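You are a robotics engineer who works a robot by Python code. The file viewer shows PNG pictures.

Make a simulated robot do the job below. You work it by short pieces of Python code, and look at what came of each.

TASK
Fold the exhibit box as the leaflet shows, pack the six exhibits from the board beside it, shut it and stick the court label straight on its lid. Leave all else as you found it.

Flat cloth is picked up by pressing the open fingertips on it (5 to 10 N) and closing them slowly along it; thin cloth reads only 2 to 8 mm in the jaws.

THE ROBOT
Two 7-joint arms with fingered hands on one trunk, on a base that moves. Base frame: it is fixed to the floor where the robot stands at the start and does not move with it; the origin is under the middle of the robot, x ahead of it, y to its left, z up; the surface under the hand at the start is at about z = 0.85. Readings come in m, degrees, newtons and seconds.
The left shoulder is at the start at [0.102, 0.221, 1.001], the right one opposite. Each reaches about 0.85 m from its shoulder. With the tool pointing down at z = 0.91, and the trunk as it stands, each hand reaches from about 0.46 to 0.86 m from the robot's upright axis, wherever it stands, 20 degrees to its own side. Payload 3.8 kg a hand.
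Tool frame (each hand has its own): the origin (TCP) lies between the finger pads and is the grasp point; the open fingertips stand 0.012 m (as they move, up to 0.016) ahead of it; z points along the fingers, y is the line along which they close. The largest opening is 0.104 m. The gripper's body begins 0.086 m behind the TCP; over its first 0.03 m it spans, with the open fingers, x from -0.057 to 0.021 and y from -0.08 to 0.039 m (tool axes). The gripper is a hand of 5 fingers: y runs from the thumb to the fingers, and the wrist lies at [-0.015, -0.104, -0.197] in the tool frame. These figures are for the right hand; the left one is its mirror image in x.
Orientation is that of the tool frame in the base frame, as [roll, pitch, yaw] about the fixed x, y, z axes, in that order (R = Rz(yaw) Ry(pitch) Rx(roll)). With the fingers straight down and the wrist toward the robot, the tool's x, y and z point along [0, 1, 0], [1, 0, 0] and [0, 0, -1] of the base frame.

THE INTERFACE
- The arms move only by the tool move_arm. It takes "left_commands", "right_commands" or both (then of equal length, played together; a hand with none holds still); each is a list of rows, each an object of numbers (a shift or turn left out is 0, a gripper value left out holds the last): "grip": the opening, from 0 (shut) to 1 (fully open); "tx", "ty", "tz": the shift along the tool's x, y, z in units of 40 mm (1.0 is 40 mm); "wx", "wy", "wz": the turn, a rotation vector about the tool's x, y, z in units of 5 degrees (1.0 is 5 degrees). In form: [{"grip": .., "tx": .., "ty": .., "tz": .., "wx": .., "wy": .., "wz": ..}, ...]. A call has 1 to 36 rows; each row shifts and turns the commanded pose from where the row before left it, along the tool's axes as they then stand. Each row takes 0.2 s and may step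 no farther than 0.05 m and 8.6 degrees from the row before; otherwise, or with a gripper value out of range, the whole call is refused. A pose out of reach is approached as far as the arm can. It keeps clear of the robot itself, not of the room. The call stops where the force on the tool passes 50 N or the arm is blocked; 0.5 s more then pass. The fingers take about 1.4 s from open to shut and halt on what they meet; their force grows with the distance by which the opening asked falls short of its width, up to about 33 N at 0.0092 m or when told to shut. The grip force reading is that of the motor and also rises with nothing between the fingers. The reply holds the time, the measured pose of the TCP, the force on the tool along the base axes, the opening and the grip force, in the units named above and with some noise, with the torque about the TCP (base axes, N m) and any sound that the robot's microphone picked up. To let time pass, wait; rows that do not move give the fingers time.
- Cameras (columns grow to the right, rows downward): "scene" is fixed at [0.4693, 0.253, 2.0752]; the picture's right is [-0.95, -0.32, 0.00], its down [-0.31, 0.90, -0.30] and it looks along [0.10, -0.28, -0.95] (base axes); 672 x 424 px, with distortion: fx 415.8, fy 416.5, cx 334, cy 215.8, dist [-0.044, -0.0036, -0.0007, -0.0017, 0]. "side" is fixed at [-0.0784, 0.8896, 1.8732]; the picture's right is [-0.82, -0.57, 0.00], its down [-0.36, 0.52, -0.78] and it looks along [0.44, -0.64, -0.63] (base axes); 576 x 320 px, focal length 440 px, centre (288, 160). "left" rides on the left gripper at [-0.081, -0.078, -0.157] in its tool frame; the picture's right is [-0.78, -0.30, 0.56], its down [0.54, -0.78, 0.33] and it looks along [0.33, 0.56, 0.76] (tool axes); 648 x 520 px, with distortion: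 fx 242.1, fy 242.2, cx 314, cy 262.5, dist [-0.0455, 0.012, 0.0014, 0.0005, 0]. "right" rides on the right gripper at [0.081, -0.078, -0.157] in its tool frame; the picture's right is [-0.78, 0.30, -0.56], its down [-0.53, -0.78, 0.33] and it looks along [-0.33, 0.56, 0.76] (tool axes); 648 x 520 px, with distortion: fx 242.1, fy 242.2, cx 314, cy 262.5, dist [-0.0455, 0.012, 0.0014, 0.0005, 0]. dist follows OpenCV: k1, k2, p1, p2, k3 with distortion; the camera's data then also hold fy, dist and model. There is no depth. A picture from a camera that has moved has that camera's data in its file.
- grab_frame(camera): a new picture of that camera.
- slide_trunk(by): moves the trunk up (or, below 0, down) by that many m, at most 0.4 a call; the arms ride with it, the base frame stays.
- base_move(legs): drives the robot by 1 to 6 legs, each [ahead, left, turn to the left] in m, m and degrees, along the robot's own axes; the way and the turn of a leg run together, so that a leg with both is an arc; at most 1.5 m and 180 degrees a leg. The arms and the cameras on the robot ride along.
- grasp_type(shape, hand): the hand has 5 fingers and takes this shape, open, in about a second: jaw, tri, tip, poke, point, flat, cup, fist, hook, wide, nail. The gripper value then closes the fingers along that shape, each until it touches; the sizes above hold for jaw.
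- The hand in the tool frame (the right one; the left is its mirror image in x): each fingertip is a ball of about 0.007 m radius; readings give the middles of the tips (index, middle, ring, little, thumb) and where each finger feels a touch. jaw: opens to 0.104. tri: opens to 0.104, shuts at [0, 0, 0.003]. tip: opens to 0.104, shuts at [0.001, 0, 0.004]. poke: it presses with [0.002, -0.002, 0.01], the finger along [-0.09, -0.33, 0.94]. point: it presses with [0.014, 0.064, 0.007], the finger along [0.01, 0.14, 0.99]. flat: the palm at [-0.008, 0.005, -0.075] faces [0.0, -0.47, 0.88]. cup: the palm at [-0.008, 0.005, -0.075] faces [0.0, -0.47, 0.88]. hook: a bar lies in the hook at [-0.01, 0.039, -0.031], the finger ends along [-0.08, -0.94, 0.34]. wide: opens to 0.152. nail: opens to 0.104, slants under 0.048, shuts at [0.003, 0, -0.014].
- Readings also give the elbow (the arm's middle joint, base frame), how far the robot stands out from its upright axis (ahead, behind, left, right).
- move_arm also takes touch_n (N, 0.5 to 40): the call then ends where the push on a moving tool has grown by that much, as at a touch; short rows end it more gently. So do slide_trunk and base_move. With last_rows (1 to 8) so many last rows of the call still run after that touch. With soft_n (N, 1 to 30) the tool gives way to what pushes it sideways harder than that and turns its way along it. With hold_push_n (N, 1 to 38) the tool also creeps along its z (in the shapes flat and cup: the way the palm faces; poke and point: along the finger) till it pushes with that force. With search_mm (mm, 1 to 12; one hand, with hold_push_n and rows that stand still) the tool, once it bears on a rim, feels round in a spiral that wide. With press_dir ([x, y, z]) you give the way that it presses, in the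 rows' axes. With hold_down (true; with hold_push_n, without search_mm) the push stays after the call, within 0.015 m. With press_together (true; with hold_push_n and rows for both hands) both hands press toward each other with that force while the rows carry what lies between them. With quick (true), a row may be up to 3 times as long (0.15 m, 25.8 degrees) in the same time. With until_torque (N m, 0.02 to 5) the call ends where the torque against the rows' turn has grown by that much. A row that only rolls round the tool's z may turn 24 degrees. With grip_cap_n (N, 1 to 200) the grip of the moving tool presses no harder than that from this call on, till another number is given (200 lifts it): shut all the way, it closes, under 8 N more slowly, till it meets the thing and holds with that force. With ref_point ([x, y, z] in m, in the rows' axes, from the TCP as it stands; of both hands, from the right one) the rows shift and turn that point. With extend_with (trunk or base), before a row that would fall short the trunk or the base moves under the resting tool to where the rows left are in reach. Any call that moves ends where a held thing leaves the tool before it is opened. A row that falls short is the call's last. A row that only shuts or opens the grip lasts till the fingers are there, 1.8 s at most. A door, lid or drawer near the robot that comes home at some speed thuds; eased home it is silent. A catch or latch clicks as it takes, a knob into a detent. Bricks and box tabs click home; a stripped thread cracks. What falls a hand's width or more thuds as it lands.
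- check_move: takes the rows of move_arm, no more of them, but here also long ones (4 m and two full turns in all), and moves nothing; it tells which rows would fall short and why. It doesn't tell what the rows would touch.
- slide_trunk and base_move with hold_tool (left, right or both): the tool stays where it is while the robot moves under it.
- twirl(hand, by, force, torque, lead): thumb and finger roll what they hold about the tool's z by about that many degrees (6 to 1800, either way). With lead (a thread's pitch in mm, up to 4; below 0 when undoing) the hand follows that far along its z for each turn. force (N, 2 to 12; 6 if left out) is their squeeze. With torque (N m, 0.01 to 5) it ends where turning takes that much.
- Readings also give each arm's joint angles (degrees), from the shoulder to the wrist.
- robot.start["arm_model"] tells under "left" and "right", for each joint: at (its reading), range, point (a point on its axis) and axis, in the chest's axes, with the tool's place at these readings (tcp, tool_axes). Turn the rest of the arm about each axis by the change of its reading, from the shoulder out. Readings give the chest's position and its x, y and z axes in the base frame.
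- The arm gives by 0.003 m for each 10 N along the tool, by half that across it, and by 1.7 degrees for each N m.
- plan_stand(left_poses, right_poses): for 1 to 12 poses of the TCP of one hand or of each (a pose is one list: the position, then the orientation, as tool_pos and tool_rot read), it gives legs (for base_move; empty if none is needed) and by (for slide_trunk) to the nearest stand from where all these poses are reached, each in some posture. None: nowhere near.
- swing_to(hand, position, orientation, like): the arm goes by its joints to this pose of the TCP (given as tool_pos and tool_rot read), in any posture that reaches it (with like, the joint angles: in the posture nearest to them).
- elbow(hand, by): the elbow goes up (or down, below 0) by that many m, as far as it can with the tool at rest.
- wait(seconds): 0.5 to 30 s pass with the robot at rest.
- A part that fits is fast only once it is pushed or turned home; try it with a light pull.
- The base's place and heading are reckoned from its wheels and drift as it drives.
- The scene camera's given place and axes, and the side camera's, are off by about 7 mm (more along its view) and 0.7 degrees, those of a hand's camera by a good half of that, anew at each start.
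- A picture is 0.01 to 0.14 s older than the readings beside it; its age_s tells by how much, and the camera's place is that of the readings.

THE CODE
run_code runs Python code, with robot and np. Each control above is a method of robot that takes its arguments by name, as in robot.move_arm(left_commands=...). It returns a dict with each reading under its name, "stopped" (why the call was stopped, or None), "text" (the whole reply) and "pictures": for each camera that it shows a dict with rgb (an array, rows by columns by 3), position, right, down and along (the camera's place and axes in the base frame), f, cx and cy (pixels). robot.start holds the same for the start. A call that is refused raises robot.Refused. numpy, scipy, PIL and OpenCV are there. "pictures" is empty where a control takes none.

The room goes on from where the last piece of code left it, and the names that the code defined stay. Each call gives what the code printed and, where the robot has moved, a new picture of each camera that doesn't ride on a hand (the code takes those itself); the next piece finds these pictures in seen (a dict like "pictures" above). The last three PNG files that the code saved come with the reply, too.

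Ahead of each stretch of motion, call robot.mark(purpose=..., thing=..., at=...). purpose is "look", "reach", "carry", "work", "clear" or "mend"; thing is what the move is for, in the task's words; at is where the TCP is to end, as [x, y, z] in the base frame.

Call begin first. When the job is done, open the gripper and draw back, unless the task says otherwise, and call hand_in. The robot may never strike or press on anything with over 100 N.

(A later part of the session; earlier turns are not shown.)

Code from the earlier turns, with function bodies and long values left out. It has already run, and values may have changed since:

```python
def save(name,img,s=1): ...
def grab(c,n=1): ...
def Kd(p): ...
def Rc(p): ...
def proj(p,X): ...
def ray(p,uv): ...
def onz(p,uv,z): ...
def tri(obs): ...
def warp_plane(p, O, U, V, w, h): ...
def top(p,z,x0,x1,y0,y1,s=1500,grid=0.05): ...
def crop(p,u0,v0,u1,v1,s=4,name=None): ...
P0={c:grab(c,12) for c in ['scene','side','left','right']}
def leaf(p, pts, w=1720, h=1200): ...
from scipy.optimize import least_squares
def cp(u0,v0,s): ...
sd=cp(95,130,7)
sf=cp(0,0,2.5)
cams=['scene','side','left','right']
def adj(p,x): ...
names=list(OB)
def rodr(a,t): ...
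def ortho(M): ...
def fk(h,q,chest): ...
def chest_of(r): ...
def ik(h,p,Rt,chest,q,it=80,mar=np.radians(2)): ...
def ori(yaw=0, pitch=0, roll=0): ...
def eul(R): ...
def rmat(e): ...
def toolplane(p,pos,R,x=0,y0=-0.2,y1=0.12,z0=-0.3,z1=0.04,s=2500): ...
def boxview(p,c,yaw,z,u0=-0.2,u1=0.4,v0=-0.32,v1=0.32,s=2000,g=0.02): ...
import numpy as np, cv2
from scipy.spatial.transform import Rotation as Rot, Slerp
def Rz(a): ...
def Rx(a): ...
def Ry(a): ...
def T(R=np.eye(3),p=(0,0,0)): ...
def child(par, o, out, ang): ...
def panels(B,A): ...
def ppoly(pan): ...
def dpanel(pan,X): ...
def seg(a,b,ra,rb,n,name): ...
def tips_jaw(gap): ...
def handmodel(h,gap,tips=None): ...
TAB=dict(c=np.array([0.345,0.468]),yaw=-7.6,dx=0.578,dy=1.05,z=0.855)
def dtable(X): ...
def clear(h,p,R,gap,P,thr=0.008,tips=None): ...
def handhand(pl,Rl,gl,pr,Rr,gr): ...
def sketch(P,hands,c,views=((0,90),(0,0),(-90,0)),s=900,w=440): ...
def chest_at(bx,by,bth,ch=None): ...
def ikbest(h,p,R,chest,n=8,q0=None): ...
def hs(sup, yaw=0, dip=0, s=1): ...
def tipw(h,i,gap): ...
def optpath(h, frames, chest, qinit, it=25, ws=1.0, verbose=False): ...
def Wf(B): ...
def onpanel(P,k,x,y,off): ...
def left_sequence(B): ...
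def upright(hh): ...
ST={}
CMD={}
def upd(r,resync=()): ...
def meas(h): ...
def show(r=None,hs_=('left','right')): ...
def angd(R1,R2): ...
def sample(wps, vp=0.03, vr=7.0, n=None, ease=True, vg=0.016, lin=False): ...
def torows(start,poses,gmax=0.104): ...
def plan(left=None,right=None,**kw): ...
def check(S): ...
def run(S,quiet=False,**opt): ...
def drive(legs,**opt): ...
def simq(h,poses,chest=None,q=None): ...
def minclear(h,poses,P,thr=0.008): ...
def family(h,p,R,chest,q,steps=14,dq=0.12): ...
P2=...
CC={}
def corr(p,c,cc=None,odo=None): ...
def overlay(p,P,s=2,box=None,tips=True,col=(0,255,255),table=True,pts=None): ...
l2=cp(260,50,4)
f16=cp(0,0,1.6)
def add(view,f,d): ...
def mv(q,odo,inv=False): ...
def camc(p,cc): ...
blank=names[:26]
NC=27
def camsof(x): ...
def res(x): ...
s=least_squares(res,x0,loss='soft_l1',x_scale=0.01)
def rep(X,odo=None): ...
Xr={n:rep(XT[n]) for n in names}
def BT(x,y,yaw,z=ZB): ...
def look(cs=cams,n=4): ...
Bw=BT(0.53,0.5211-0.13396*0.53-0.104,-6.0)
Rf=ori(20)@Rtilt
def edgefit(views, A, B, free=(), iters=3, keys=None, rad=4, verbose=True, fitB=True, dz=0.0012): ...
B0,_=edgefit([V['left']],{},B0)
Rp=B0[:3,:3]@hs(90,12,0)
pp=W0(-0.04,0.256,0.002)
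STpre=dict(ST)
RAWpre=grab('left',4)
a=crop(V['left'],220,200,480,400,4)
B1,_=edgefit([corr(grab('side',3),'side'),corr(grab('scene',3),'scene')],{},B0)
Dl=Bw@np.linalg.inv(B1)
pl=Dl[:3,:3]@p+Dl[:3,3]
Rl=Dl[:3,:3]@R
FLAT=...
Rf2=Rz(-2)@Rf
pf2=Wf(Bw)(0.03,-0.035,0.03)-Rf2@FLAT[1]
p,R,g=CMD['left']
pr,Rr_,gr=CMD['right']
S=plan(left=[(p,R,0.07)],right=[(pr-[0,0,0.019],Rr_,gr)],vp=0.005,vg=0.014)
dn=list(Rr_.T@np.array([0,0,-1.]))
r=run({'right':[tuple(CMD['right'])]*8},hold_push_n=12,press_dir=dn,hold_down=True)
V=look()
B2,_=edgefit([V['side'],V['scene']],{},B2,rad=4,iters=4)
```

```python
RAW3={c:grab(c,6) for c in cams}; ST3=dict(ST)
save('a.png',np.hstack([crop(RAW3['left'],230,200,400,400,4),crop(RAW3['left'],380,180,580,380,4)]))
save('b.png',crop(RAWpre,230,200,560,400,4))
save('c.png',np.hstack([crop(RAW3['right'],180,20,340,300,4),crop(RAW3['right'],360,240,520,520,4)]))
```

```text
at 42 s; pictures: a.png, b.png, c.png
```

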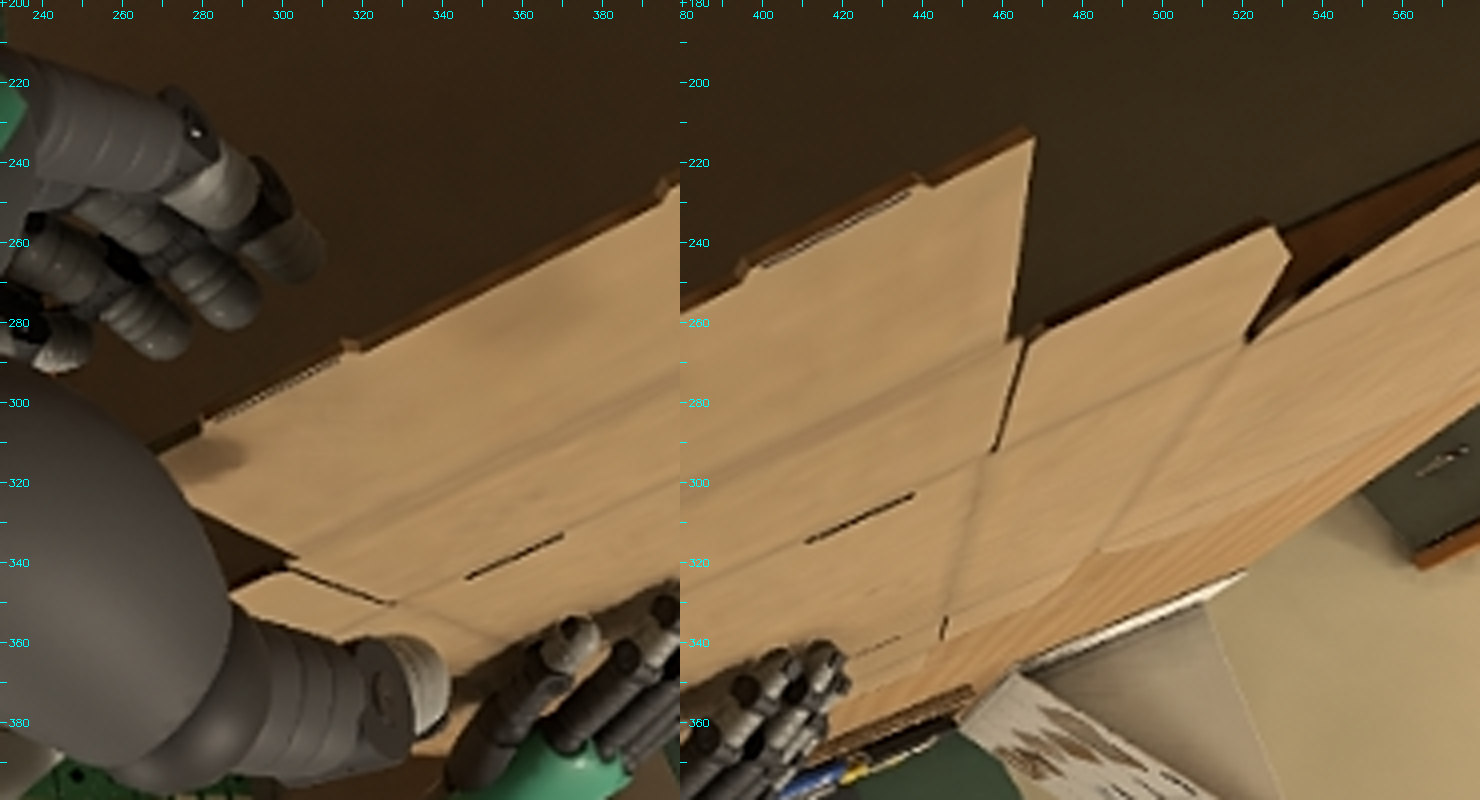

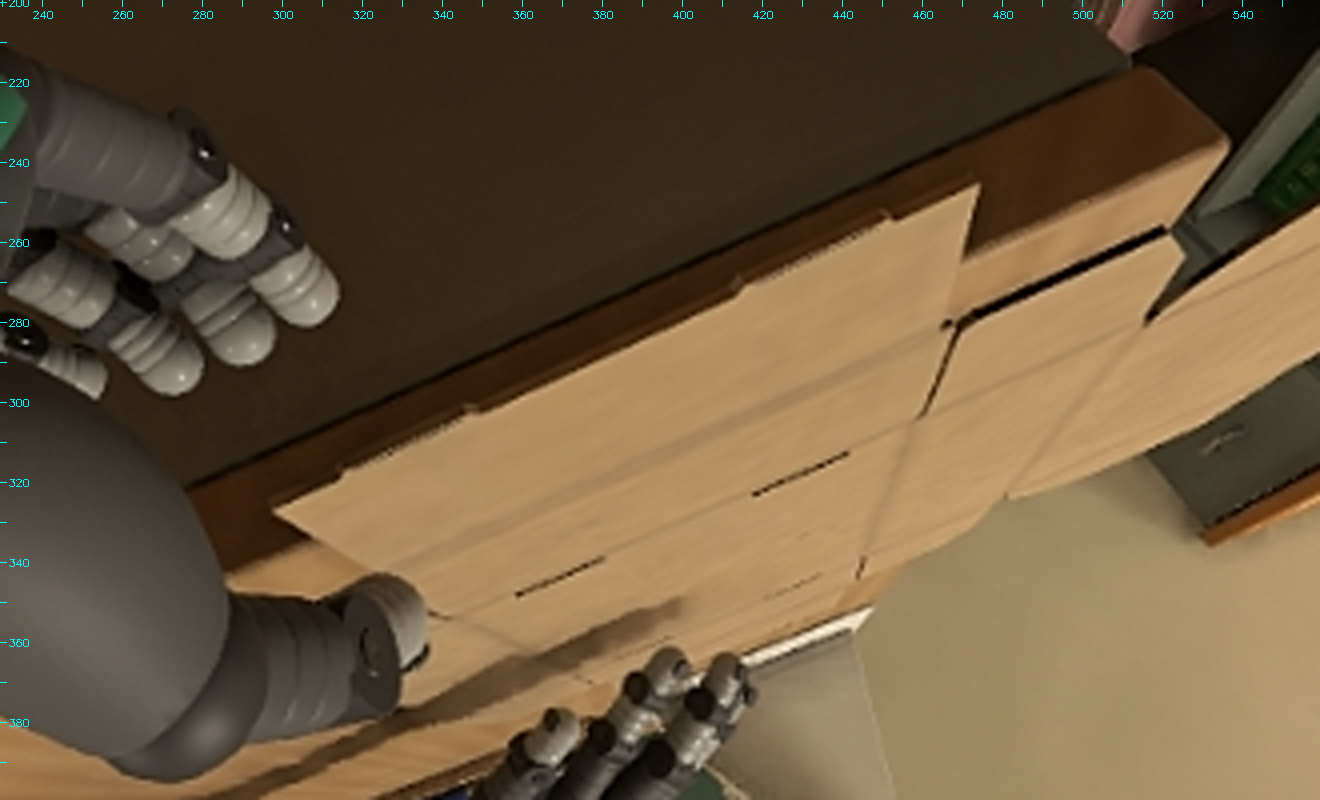

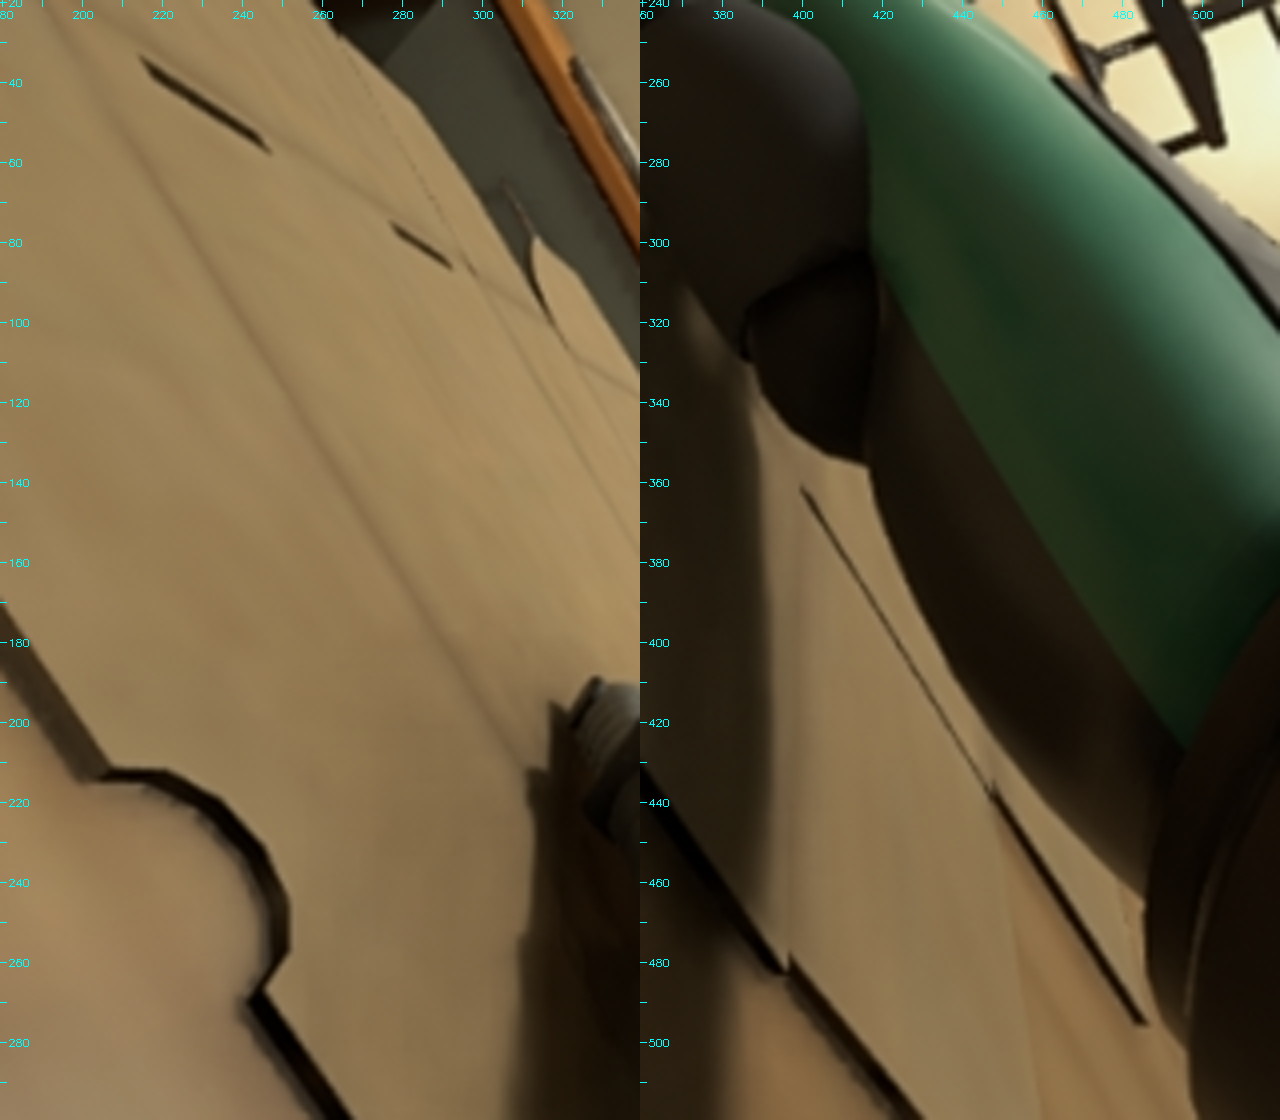

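```python
la=cp(230,200,4); lb=lambda c,r:cp(380,180,4)(c-680,r); ra=cp(180,20,4); rb=lambda c,r:cp(360,240,4)(c-640,r)
Bfit0=BT(0.76448,0.18561,-4.119,0.8532)   # pose of the BA points in the reported frame
EXTRA=[ # view, camera index, state, {name:uv}
 (RAW3['left'],2,1,dict(inLB=lb(1035,137),eBL=lb(1040,331),eBL2=lb(1273,226),bBL=lb(994,453),lBL=lb(1248,343),bFL=la(392,604),spLF=la(290,568),lBR=lb(1100,550),lfBL=lb(957,720),lfFoot=lb(1247,570))),
 (RAWpre,2,0,dict(inLB=la(980,184),inLF=la(273,512),eBL=la(966,324),eBL2=la(1168,233),bBL=la(922,416),lBL=la(1147,323),bFL=la(450,618),tabFL=la(1229,142),lBR=la(1007,498),lfFoot=la(873,607))),
 (RAW3['right'],3,1,dict(fwR=rb(790,962),bFR=rb(802,487),spRF=rb(995,788),inRF=rb(1147,1020),lBL=ra(568,347),bBL=ra(478,282)))]
PSE=[]
for st_,Bs,raws in [(0,BT(0.7618,0.1884,-4.36,0.8532),P0),(1,BT(0.5366,0.3457,-4.825,0.8532),P0)]:
    for ci,c in enumerate(['scene','side']):
        cam=corr(P0[c],c); D=Bs@np.linalg.inv(Bfit0)
        PSE.append((ci,st_,{n:proj(cam,D[:3,:3]@Xr[n]+D[:3,3]) for n in ['inRF','inRB','lflL','lflR','bBL','bFR','eBL2']}))
def tipsw(st,h): return np.array(st[h+'_fingertips'])@rmat(st[h+'_tool_rot']).T+st[h+'_tool_pos']
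TIPS=[(RAWpre,2,tipsw(STpre,'left')[:3],np.array([la(306,293),la(243,333),la(171,363)]),1.5),
      (RAW3['left'],2,tipsw(ST3,'left')[:3],np.array([la(292,250),la(228,297),la(160,328)]),1.5),
      (P0['right'],3,tipsw(robot.start,'right')[:3],np.array([cp(310,210,10)(c-800,r) for c,r in[(958,447),(1100,548),(1258,620)]]),1.5),
      (P0['left'],2,tipsw(robot.start,'left')[:3],np.array([cp(225,200,10)(c-800,r) for c,r in[(1538,492),(1392,595),(1227,668)]]),1.5)]
FT=[(ci,X,proj(corr(P0[c],c),X)) for ci,c in enumerate(['scene','side']) for X in (tipsw(ST3,'right'),tipsw(STpre,'right'))]+[(1,tipsw(STpre,'left'),proj(corr(P0['side'],'side'),tipsw(STpre,'left')))]
res_old=res
def moved(x,X,st_,n):
    X=rep(X,x[24:27])
    if n not in blank: return X
    t=x[-6:][3*st_:3*st_+3]; D=BT(t[0],t[1],t[2],0.8532)@np.linalg.inv(Bfit0); return D[:3,:3]@X+D[:3,3]
def res2(x,dbg=False):
    r=[res_old(x[:-6])]; X=dict(zip(names,x[NC:-6].reshape(-1,3)))
    for p,ci,st_,d in EXTRA:
        c=camc(p,x[6*ci:6*ci+6]); r.append((proj(c,np.array([moved(x,X[n],st_,n) for n in d]))-np.array(list(d.values()))).ravel()/1.0)
    for ci,st_,d in PSE:
        c=mv(camc(P0[cams[ci]],x[6*ci:6*ci+6]),x[24:27]); r.append((proj(c,np.array([moved(x,X[n],st_,n) for n in d]))-np.array(list(d.values()))).ravel()/0.5)
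    for p,ci,Xt,uv,sg in TIPS: r.append((proj(camc(p,x[6*ci:6*ci+6]),Xt)-uv).ravel()/sg)
    for ci,Xt,uv in FT: r.append((proj(mv(camc(P0[cams[ci]],x[6*ci:6*ci+6]),x[24:27]),Xt)-uv).ravel()/1.5)
    if dbg: return r
    return np.concatenate(r)
x1=np.r_[s.x,0.7618,0.1884,-4.36,0.5366,0.3457,-4.825]
s2=least_squares(res2,x1,loss='soft_l1',x_scale=np.r_[np.full(len(s.x),0.01),0.01,0.01,1,0.01,0.01,1],max_nfev=60); print(s2.cost,s2.x[-6:])
for i,c in enumerate(cams): print(c,np.round(s2.x[6*i:6*i+3]*1000,1),np.round(np.degrees(s2.x[6*i+3:6*i+6]),2))
print('odo',s2.x[24:26],np.degrees(s2.x[26]))
for a in res2(s2.x,True): print(np.round(a,1) if len(a)<25 else np.sqrt((a**2).mean()))
```

```text
174.05691069056923 [ 0.76118796  0.18864031 -4.34644544  0.53427755  0.34679846 -4.97723604]
scene [-0.  -0.8 -7.1] [-0.3  -0.48  1.26]
side [ 2.6 -2.2  3.8] [-0.14  0.22  0.46]
left [ 5.6  1.4 14.1] [ 0.2   0.18 -0.36]
right [-2.  -3.8  5.4] [ 0.11 -0.24  0.09]
odo [-0.00214797  0.00380531] 0.4372487849222849
0.8526382552405932
[  0.6   0.8  -0.6   1.5  -0.5   0.2  -0.5   0.8  -0.1   1.    1.5   0.5
  -0.3  -0.2  -1.2   1.1  13.7 -12.7   0.    0.7]
[-0.9 -0.7  0.6 -0.2  0.1 -0.6 -0.3 -0.4 -0.3  0.1  0.  -0.2  1.4 -0.1
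 -0.1  0.4 -0.  -0.3  0.4 -0.2]
[ 0.7 -1.3  2.5 -0.9  0.5 -0.5  0.3 -2.2  0.6 -0.4  0.1 -2.4]
[ 0.3 -0.1  0.  -0.1  0.3  0.2  0.1  0.1  0.  -0.2  0.1  0.1  0.1  0.2]
[ 0.2 -0.2  0.1 -0.1  0.   0.2 -0.   0.2  0.  -0.   0.1  0.1 -0.   0.1]
[ 0.9  0.6  0.6  0.2  0.1 -0.2  0.5 -0.1 -0.2 -0.1  0.4  0.6 -0.2  0.1]
[ 0.5  0.3  0.4  0.1  0.1 -0.1  0.4  0.1 -0.2 -0.2  0.1  0.4 -0.2 -0.1]
[ 0.1 -0.7  0.3 -0.3  0.4 -0.5]
[0.6 1.4 0.5 0.1 0.5 1.3]
[ 0.   0.1 -0.6 -0.4 -0.3  0.1]
[-1.1 -0.3 -0.9 -0.8 -1.4 -0.5]
[0.4 0.2 0.5 0.2 0.5 0.2 0.4 0.3 0.4 0.2]
[0.7 0.3 0.7 0.4 0.7 0.4 0.7 0.4 0.6 0.3]
[0.3 0.2 0.3 0.2 0.3 0.2 0.3 0.2 0.3 0.1]
[0.4 0.3 0.4 0.3 0.4 0.4 0.4 0.4 0.4 0.3]
[0.6 0.1 0.6 0.1 0.6 0.1 0.6 0.  0.6 0.1]
at 42 s; pictures: none, as the robot has not moved
```

```python
for i,c in enumerate(cams): CC[c]=s2.x[6*i:6*i+6]
ODO=s2.x[24:27].copy(); XT=dict(zip(names,s2.x[NC:-6].reshape(-1,3))); Xr={n:rep(XT[n]) for n in names}
Cl=corr(P2['left'],'left'); Cs=corr(P2['side'],'side')
E=np.array([Xr['tabFL'],onz(Cl,l2(243,875),0.8503),onz(Cl,l2(280,1118),0.8503),onz(Cl,f16(573,830),0.8503),onz(Cs,sf(580,800),0.8503),onz(Cs,sd(437,853),0.8503)])
k=np.polyfit(E[:,0],E[:,1],1); print(np.round(E,4),k)
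TAB.update(c=np.array([0.340,np.polyval(k,0.340)]),yaw=np.degrees(np.arctan(k[0])),z=0.8503)
ZB=0.8517
def BT(x,y,yaw,z=ZB): return T(Rz(yaw),(x,y,z))
B=BT(0.5343,0.3468,-4.977); W=Wf(B); Rb=B[:3,:3]
for u in(-0.14,0,0.23):
    v=np.linspace(0.05,0.2,301); X=np.array([W(u,a,-0.01) for a in v]); print('edge v at u',u,v[np.argmin(np.abs(dtable(X)))])
chest=chest_of(ST); fr=[]
for th in [0,30,60,90,115]:
    P=panels(B,dict(B=th)); fr.append(dict(n='B%d'%th,x=onpanel(P,'lid',0.075,0.12 if th<20 else 0.112,-0.0085),i=0,gap=0.07,Rn=Rb@hs(45-th*0.45,0,0)@Rx(10),P=P,touch=('lid','flL')))
c,Q,outB=optpath('left',fr,chest,np.radians([57,28,-2,83,70,-76,64]),verbose=True,ws=0.4)
p,R,g=CMD['left']; p0,R0,_=outB[0]
wp=[(p+Rb@[0.06,0.01,0],Slerp([0,1],Rot.from_matrix([R,R0]))(0.15).as_matrix(),0.07),(p+Rb@[0.17,-0.015,0],Slerp([0,1],Rot.from_matrix([R,R0]))(0.6).as_matrix(),0.07),(p0+Rb@[-0.01,0.07,-0.02],R0,0.07),(p0+Rb@[0,0.0,-0.012],R0,0.07,0.6)]
S=plan(left=wp,vp=0.025); print(minclear('left',S['left'],panels(B,{}),0.012)); check(S)
for o in simq('left',S['left'])[::3]: print(o)
```

```text
[[0.9226 0.3999 0.8493]
 [0.7076 0.4274 0.8503]
 [0.6198 0.4393 0.8503]
 [0.3905 0.4714 0.8503]
 [0.3842 0.4685 0.8503]
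 [0.7068 0.4263 0.8503]] [-0.13177927  0.52076341]
edge v at u -0.14 0.10900000000000001
edge v at u 0 0.10300000000000001
edge v at u 0.23 0.09250000000000001
B0 [ 67  25   4  54  85 -89  58] dR [-1 -1  3] el [0.37 0.61 0.84] [(-0.5, 'flL', 'index'), (0.4, 'flL', 'index_tip')]
B30 [ 65  25   7  66  89 -88  55] dR [-2  0  1] el [0.37 0.61 0.84] [(-0.5, 'flL', 'index'), (0.4, 'flL', 'index_tip'), (0.5, 'lid', 'index_tip')]
B60 [ 58  27  12  82  94 -87  53] dR [-1 -1 -1] el [0.34 0.62 0.82] [(0.0, 'flL', 'index'), (0.4, 'flL', 'index_tip'), (0.4, 'lid', 'index_tip')]
B90 [ 48  31  17  97 103 -86  45] dR [ 3 -2 -4] el [0.31 0.64 0.8 ] [(-0.7, 'flL', 'middle_tip'), (-0.5, 'lid', 'middle_tip'), (0.4, 'flL', 'index_tip'), (0.4, 'flL', 'ring_tip')]
B115 [ 56  50   2  96 115 -99  58] dR [ 24  25 -15] el [0.31 0.71 0.87] [(-7.2, 'flL', 'ring'), (-6.6, 'flL', 'middle'), (-5.3, 'flL', 'middle_tip'), (-4.0, 'flL', 'little')]
[(11.4, 15, 'flL', 'index')]
check 16 rows: every row is in reach
left fingertips at the last pose, as now bent (base frame): [[0.771, 0.449, 0.831], [0.759, 0.449, 0.818], [0.748, 0.454, 0.806], [0.741, 0.466, 0.792], [0.707, 0.468, 0.884]]
(array([ 47, 103, -45,  97, 157, -71,  80]), np.float64(0.0), np.float64(0.0), array([0.17, 0.79, 1.05]))
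(array([ 50,  83, -34,  81, 141, -78,  81]), np.float64(0.0), np.float64(0.0), array([0.23, 0.79, 0.97]))
(array([ 63,  64, -33,  64, 128, -81,  72]), np.float64(0.0), np.float64(0.0), array([0.29, 0.74, 0.91]))
(array([ 75,  45, -34,  42, 122, -82,  48]), np.float64(0.1), np.float64(0.0), array([0.36, 0.68, 0.9 ]))
(array([ 73,  43, -33,  47, 122, -77,  48]), np.float64(0.0), np.float64(0.0), array([0.36, 0.67, 0.89]))
(array([ 72,  43, -34,  53, 122, -72,  52]), np.float64(0.0), np.float64(0.0), array([0.36, 0.67, 0.88]))
at 42 s; pictures: scene, side
```

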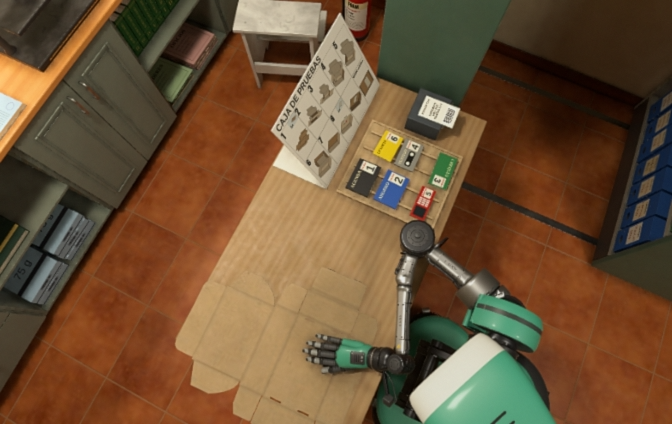

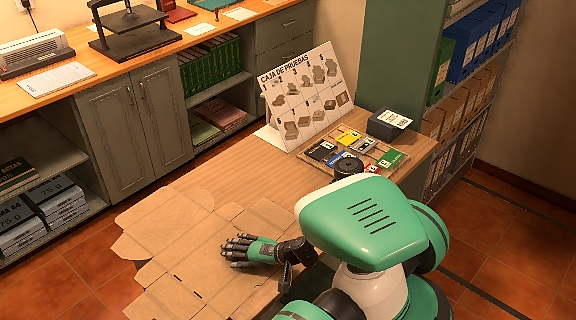

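```python
def poseB(th,r=0.075,v=None,lid=0):
    P=panels(B,dict(B=th,lid=lid)); v=v or np.interp(th,[0,25],[0.118,0.108])
    R=Rb@hs(min(45-th*0.45,86-th),4,0)@Rx(10)
    return (onpanel(P,'lid',r,v,-0.0088)-R@tipw('left',0,0.07),R,0.07)
p0,R0,_=poseB(0)
wp[-2:]=[(p0+Rb@[-0.01,0.07,-0.02],R0,0.07),(p0+Rb@[0,0.0,-0.012],R0,0.07,0.6)]
S=plan(left=wp,vp=0.025)
print(minclear('left',S['left'],panels(B,{}),0.012))
robot.mark(purpose="reach",thing="back wall and lid of the exhibit box",at=list(wp[-1][0]))
r=run(S)
S=plan(left=[poseB(t) for t in range(0,61,10)],vp=0.012); r2_=check(S)
if not r['stopped'] and 'short' not in r2_['text']:
    robot.mark(purpose="work",thing="back wall of the exhibit box",at=list(poseB(110)[0]))
    r=run(S); show(r,['right']); w=robot.wait(seconds=0.6); print(w['text'][:0],w.get('left_mean force'),w['left_force'],w['left_ft_torque'])
    V=look(); A=dict(B=60)
    save('a.png',overlay(V['left'],panels(B,A),2));save('b.png',overlay(V['side'],panels(B,A),4,(60,130,330,320)))
```

```text
[(10.8, 15, 'flL', 'index')]
t 45.8 stopped: None
  left [0.7368, 0.4582, 0.8555] [-80.1, 44.9, 178.7] err [-2.8  0.   0.3] 0.3 F [-0.3, 0.3, 0.2] T [0.0, 0.03, 0.0] gap 0.0712 0.1 q [ 71  45 -36  57 123 -69  54] el [0.3531, 0.6754, 0.8802]
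   right_still pressing with : 12
   right_touch : [[0.0126, 0.0952, -0.0209], None, None, None, [0.0478, 0.0588, -0.0397]]
   left joints allow a turn about the tool's z of : [80.0, -30.0]
check 15 rows: every row is in reach
left fingertips at the last pose, as now bent (base frame): [[0.703, 0.443, 0.976], [0.698, 0.443, 0.959], [0.693, 0.447, 0.943], [0.693, 0.459, 0.928], [0.622, 0.46, 0.996]]
t 49.3 stopped: None
  left [0.6624, 0.4554, 0.9808] [-80.7, 71.7, 178.2] err [-2.3  1.2 -2.3] 0.4 F [0.4, 0.8, -2.2] T [0.03, 0.08, 0.01] gap 0.071 0.2 q [ 57  60 -21  90 129 -54  47] el [0.294, 0.7375, 0.8916]
   left_touch : [[-0.007, 0.036, 0.0049], None, None, None, None]
   right_still pressing with : 12
   right_touch : [[0.0137, 0.0945, -0.0206], None, None, None, [0.0428, 0.0609, -0.0392]]
   left joints allow a turn about the tool's z of : [120.0, -90.0]
t 49.3 stopped: None
  right [0.463, 0.2808, 0.8088] [162.5, 13.7, 105.2] err [ 0.5 -1.4 -0.2] 0.6 F [-0.4, -1.3, 10.8] T [0.67, -0.69, -0.13] gap 0.0 0.1 q [103  26 -93 136  27 -96  78] el [0.3503, -0.063, 0.966]
   left_touch : [[-0.007, 0.036, 0.0049], None, None, None, None]
   right_still pressing with : 12
   right_touch : [[0.0137, 0.0945, -0.0206], None, None, None, [0.0428, 0.0609, -0.0392]]
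   left joints allow a turn about the tool's z of : [120.0, -90.0]
 [1.76, 0.56, -1.47] [1.4, 0.7, -0.8] [0.01, 0.02, 0.07]
at 50 s; pictures: scene, side, a.png, b.png
```

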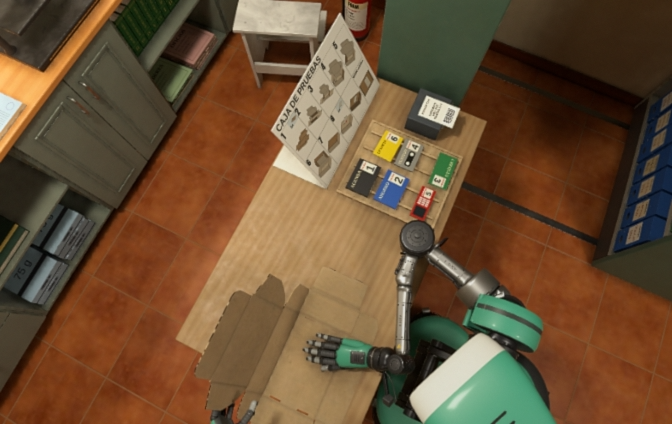

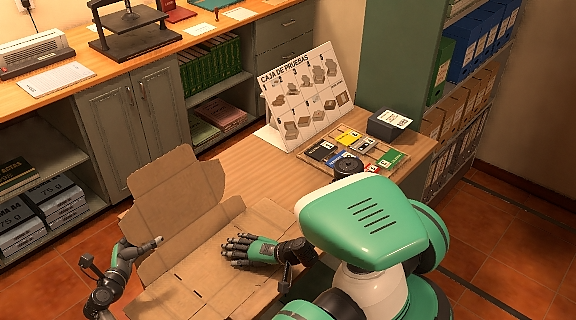

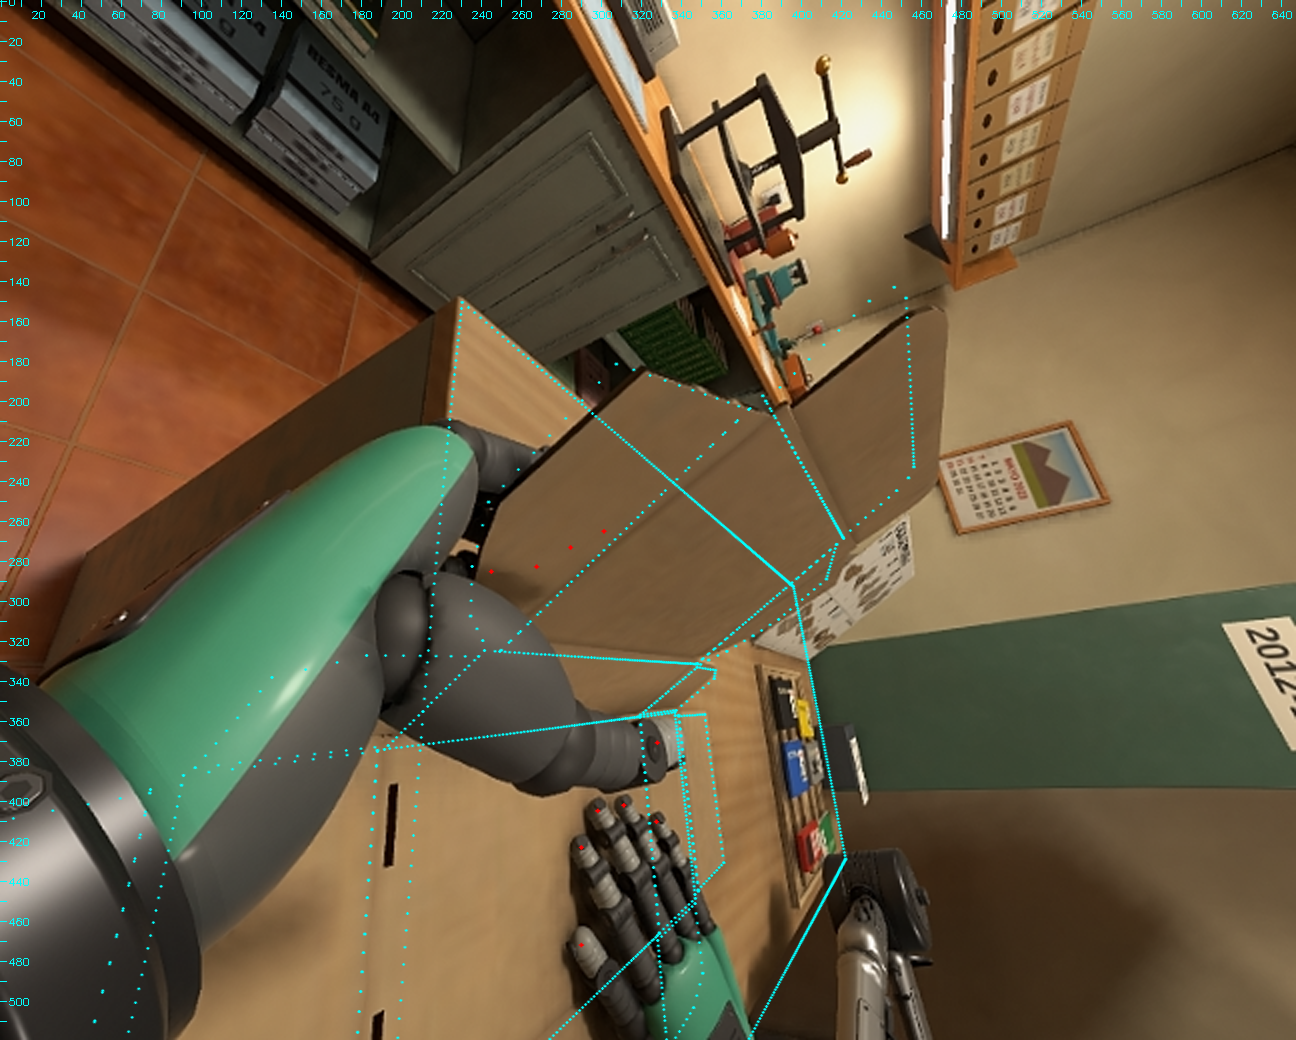

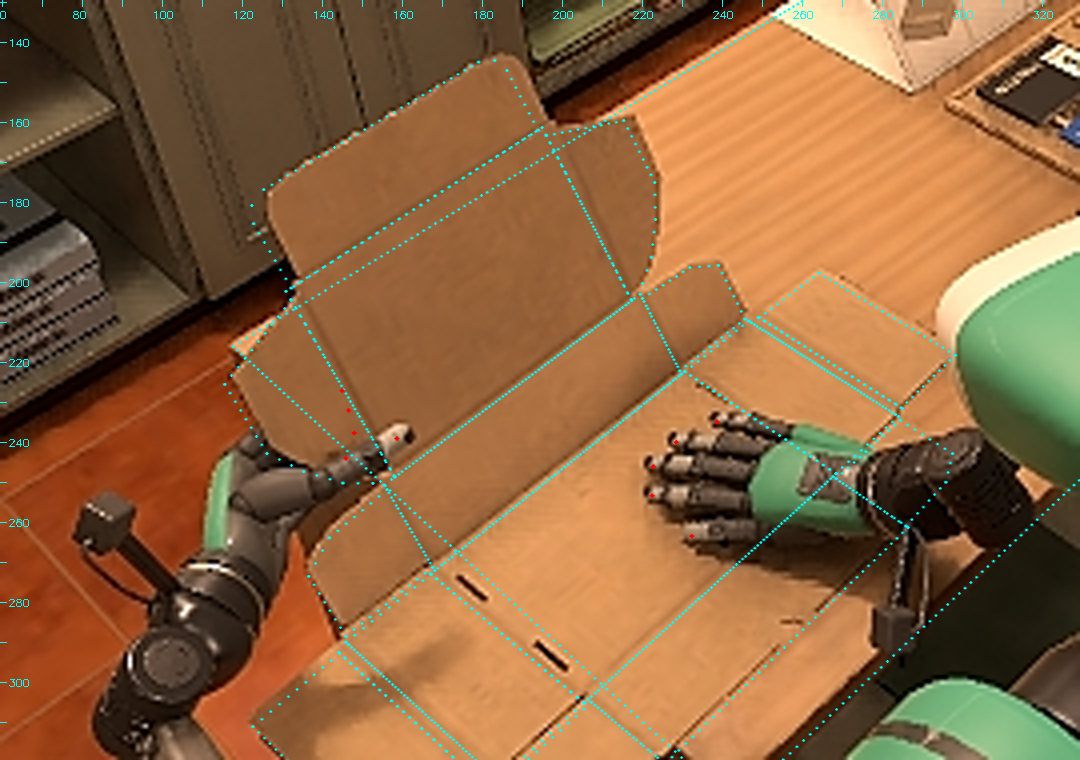

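```python
B,A=edgefit([V['side'],V['scene'],V['left']],dict(B=56,lid=8),B,free=('B','lid'),rad=4,iters=4); W=Wf(B); Rb=B[:3,:3]
S=plan(left=[poseB(t) for t in (70,80,90,100,110,114)],vp=0.012); r2_=check(S)
if 'short' not in r2_['text']:
    r=run(S); w=robot.wait(seconds=0.8); print(w.get('left_mean force'))
    V=look(); B,A=edgefit([V['side'],V['scene'],V['left']],dict(B=110,lid=8),B,free=('B','lid'),rad=7,iters=5)
    save('a.png',overlay(V['left'],panels(B,A),2));save('b.png',overlay(V['side'],panels(B,A),4,(60,130,330,320)))
```

```text
fit [ 0.539   0.3438 -5.6681 59.4674  5.9959] n 483 med 0.56
check 13 rows: every row is in reach
left fingertips at the last pose, as now bent (base frame): [[0.575, 0.451, 0.991], [0.583, 0.451, 0.976], [0.592, 0.455, 0.961], [0.603, 0.467, 0.95], [0.504, 0.469, 0.946]]
t 53.0 stopped: None
  left [0.5442, 0.4642, 0.9663] [100.4, 62.1, -1.0] err [ 0.1  1.5 -0.9] 0.4 F [1.4, 0.1, 1.7] T [-0.02, -0.03, 0.03] gap 0.0714 0.1 q [ 17  45  17 112 137 -54  -3] el [0.1904, 0.7145, 0.8013]
   left_touch : [[-0.0062, 0.0361, 0.0049], [0.0109, 0.0361, 0.0051], None, None, None]
   right_still pressing with : 12
   right_touch : [[0.0124, 0.0947, -0.0215], None, None, None, [0.0413, 0.0605, -0.0388]]
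   left joints allow a turn about the tool's z of : [110.0, -180.0]
[1.18, -0.7, 0.23]
fit [  0.5369   0.3444  -5.8834 109.6453   8.2159] n 401 med 0.67
at 54 s; pictures: scene, side, a.png, b.png
```

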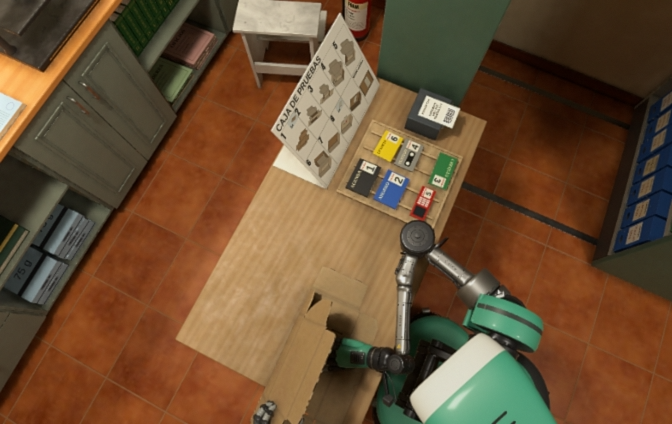

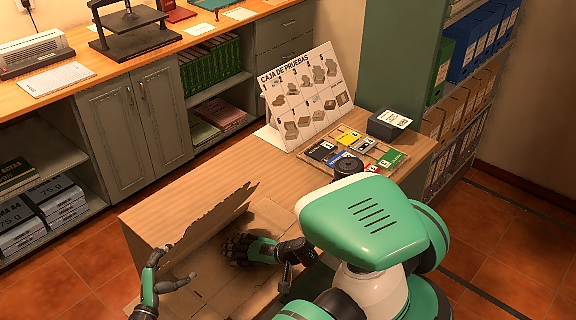

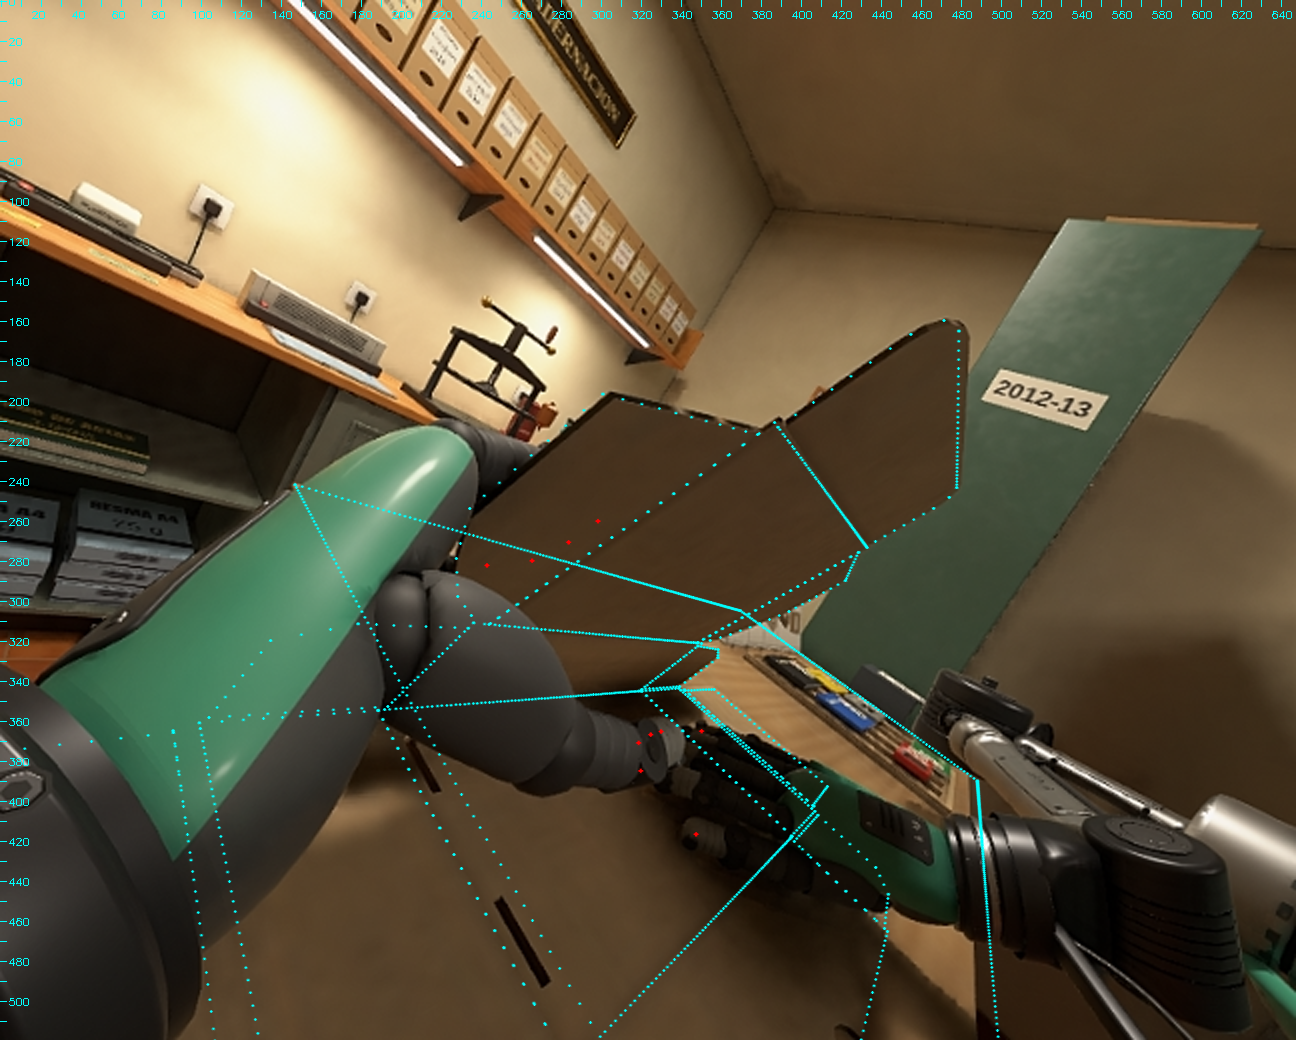

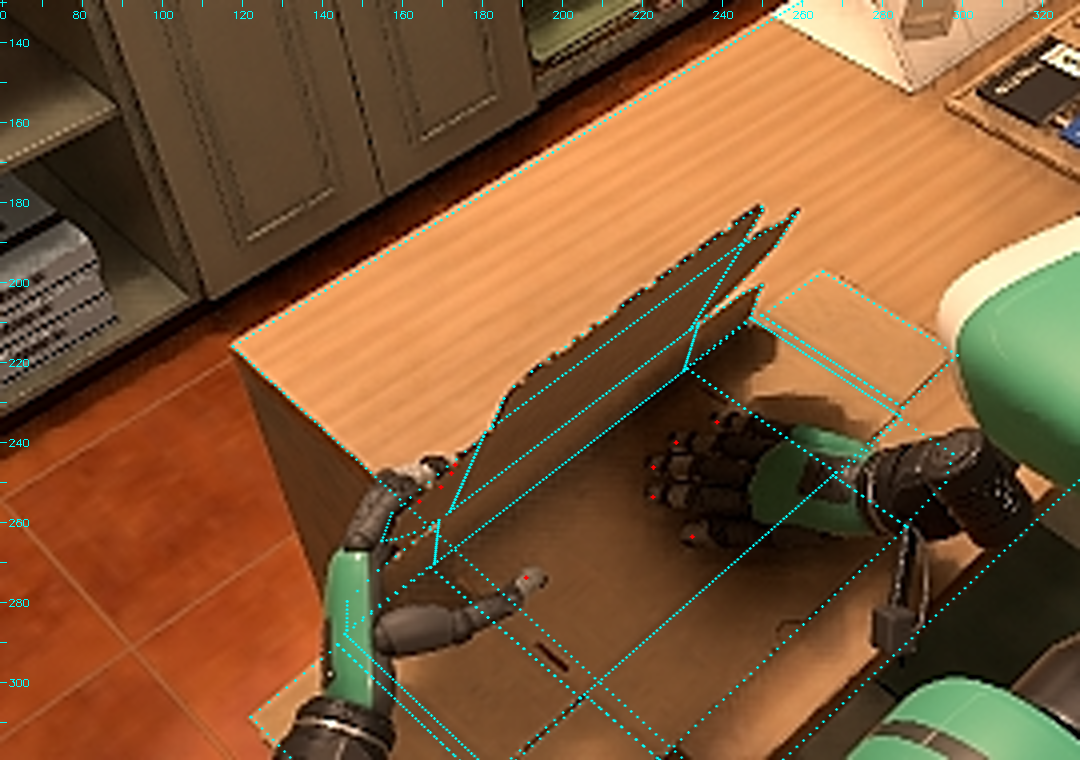

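```python
W=Wf(B); Rb=B[:3,:3]
robot.mark(purpose="clear",thing="back wall of the exhibit box",at=list(poseB(86)[0]))
S=plan(left=[poseB(t) for t in (105,95,86)],vp=0.012); r=run(S)
V=look(); 
best=None
for b0 in (84,90,96):
    Bt,At=edgefit([V['side'],V['scene'],V['left']],dict(B=b0,lid=2),B,free=('B','lid'),rad=7,iters=5)
save('a.png',overlay(V['left'],panels(Bt,At),2));save('b.png',overlay(V['side'],panels(Bt,At),4,(60,130,330,320)))
```

```text
t 55.9 stopped: None
  left [0.6043, 0.4563, 0.9924] [-0.2, 89.9, -102.2] err [-1.9  0.1 -1.3] 0.2 F [-0.1, 0.2, 0.0] T [-0.01, 0.0, 0.01] gap 0.0714 0.0 q [ 35  63  -3 103 139 -47  26] el [0.238, 0.7582, 0.881]
   left_touch : [[-0.0063, 0.0348, 0.0049], None, None, None, None]
   right_still pressing with : 12
   right_touch : [[0.0135, 0.0949, -0.0214], None, None, None, [0.0411, 0.0611, -0.0399]]
   left joints allow a turn about the tool's z of : [120.0, -120.0]
fit [ 0.5383  0.344  -5.7922 86.7783  1.1298] n 428 med 0.53
fit [ 0.5382  0.344  -5.7556 86.8505  0.9959] n 429 med 0.52
fit [ 0.5371  0.3419 -5.5518 85.4628 14.77  ] n 332 med 0.59
at 56 s; pictures: scene, side, a.png, b.png
```

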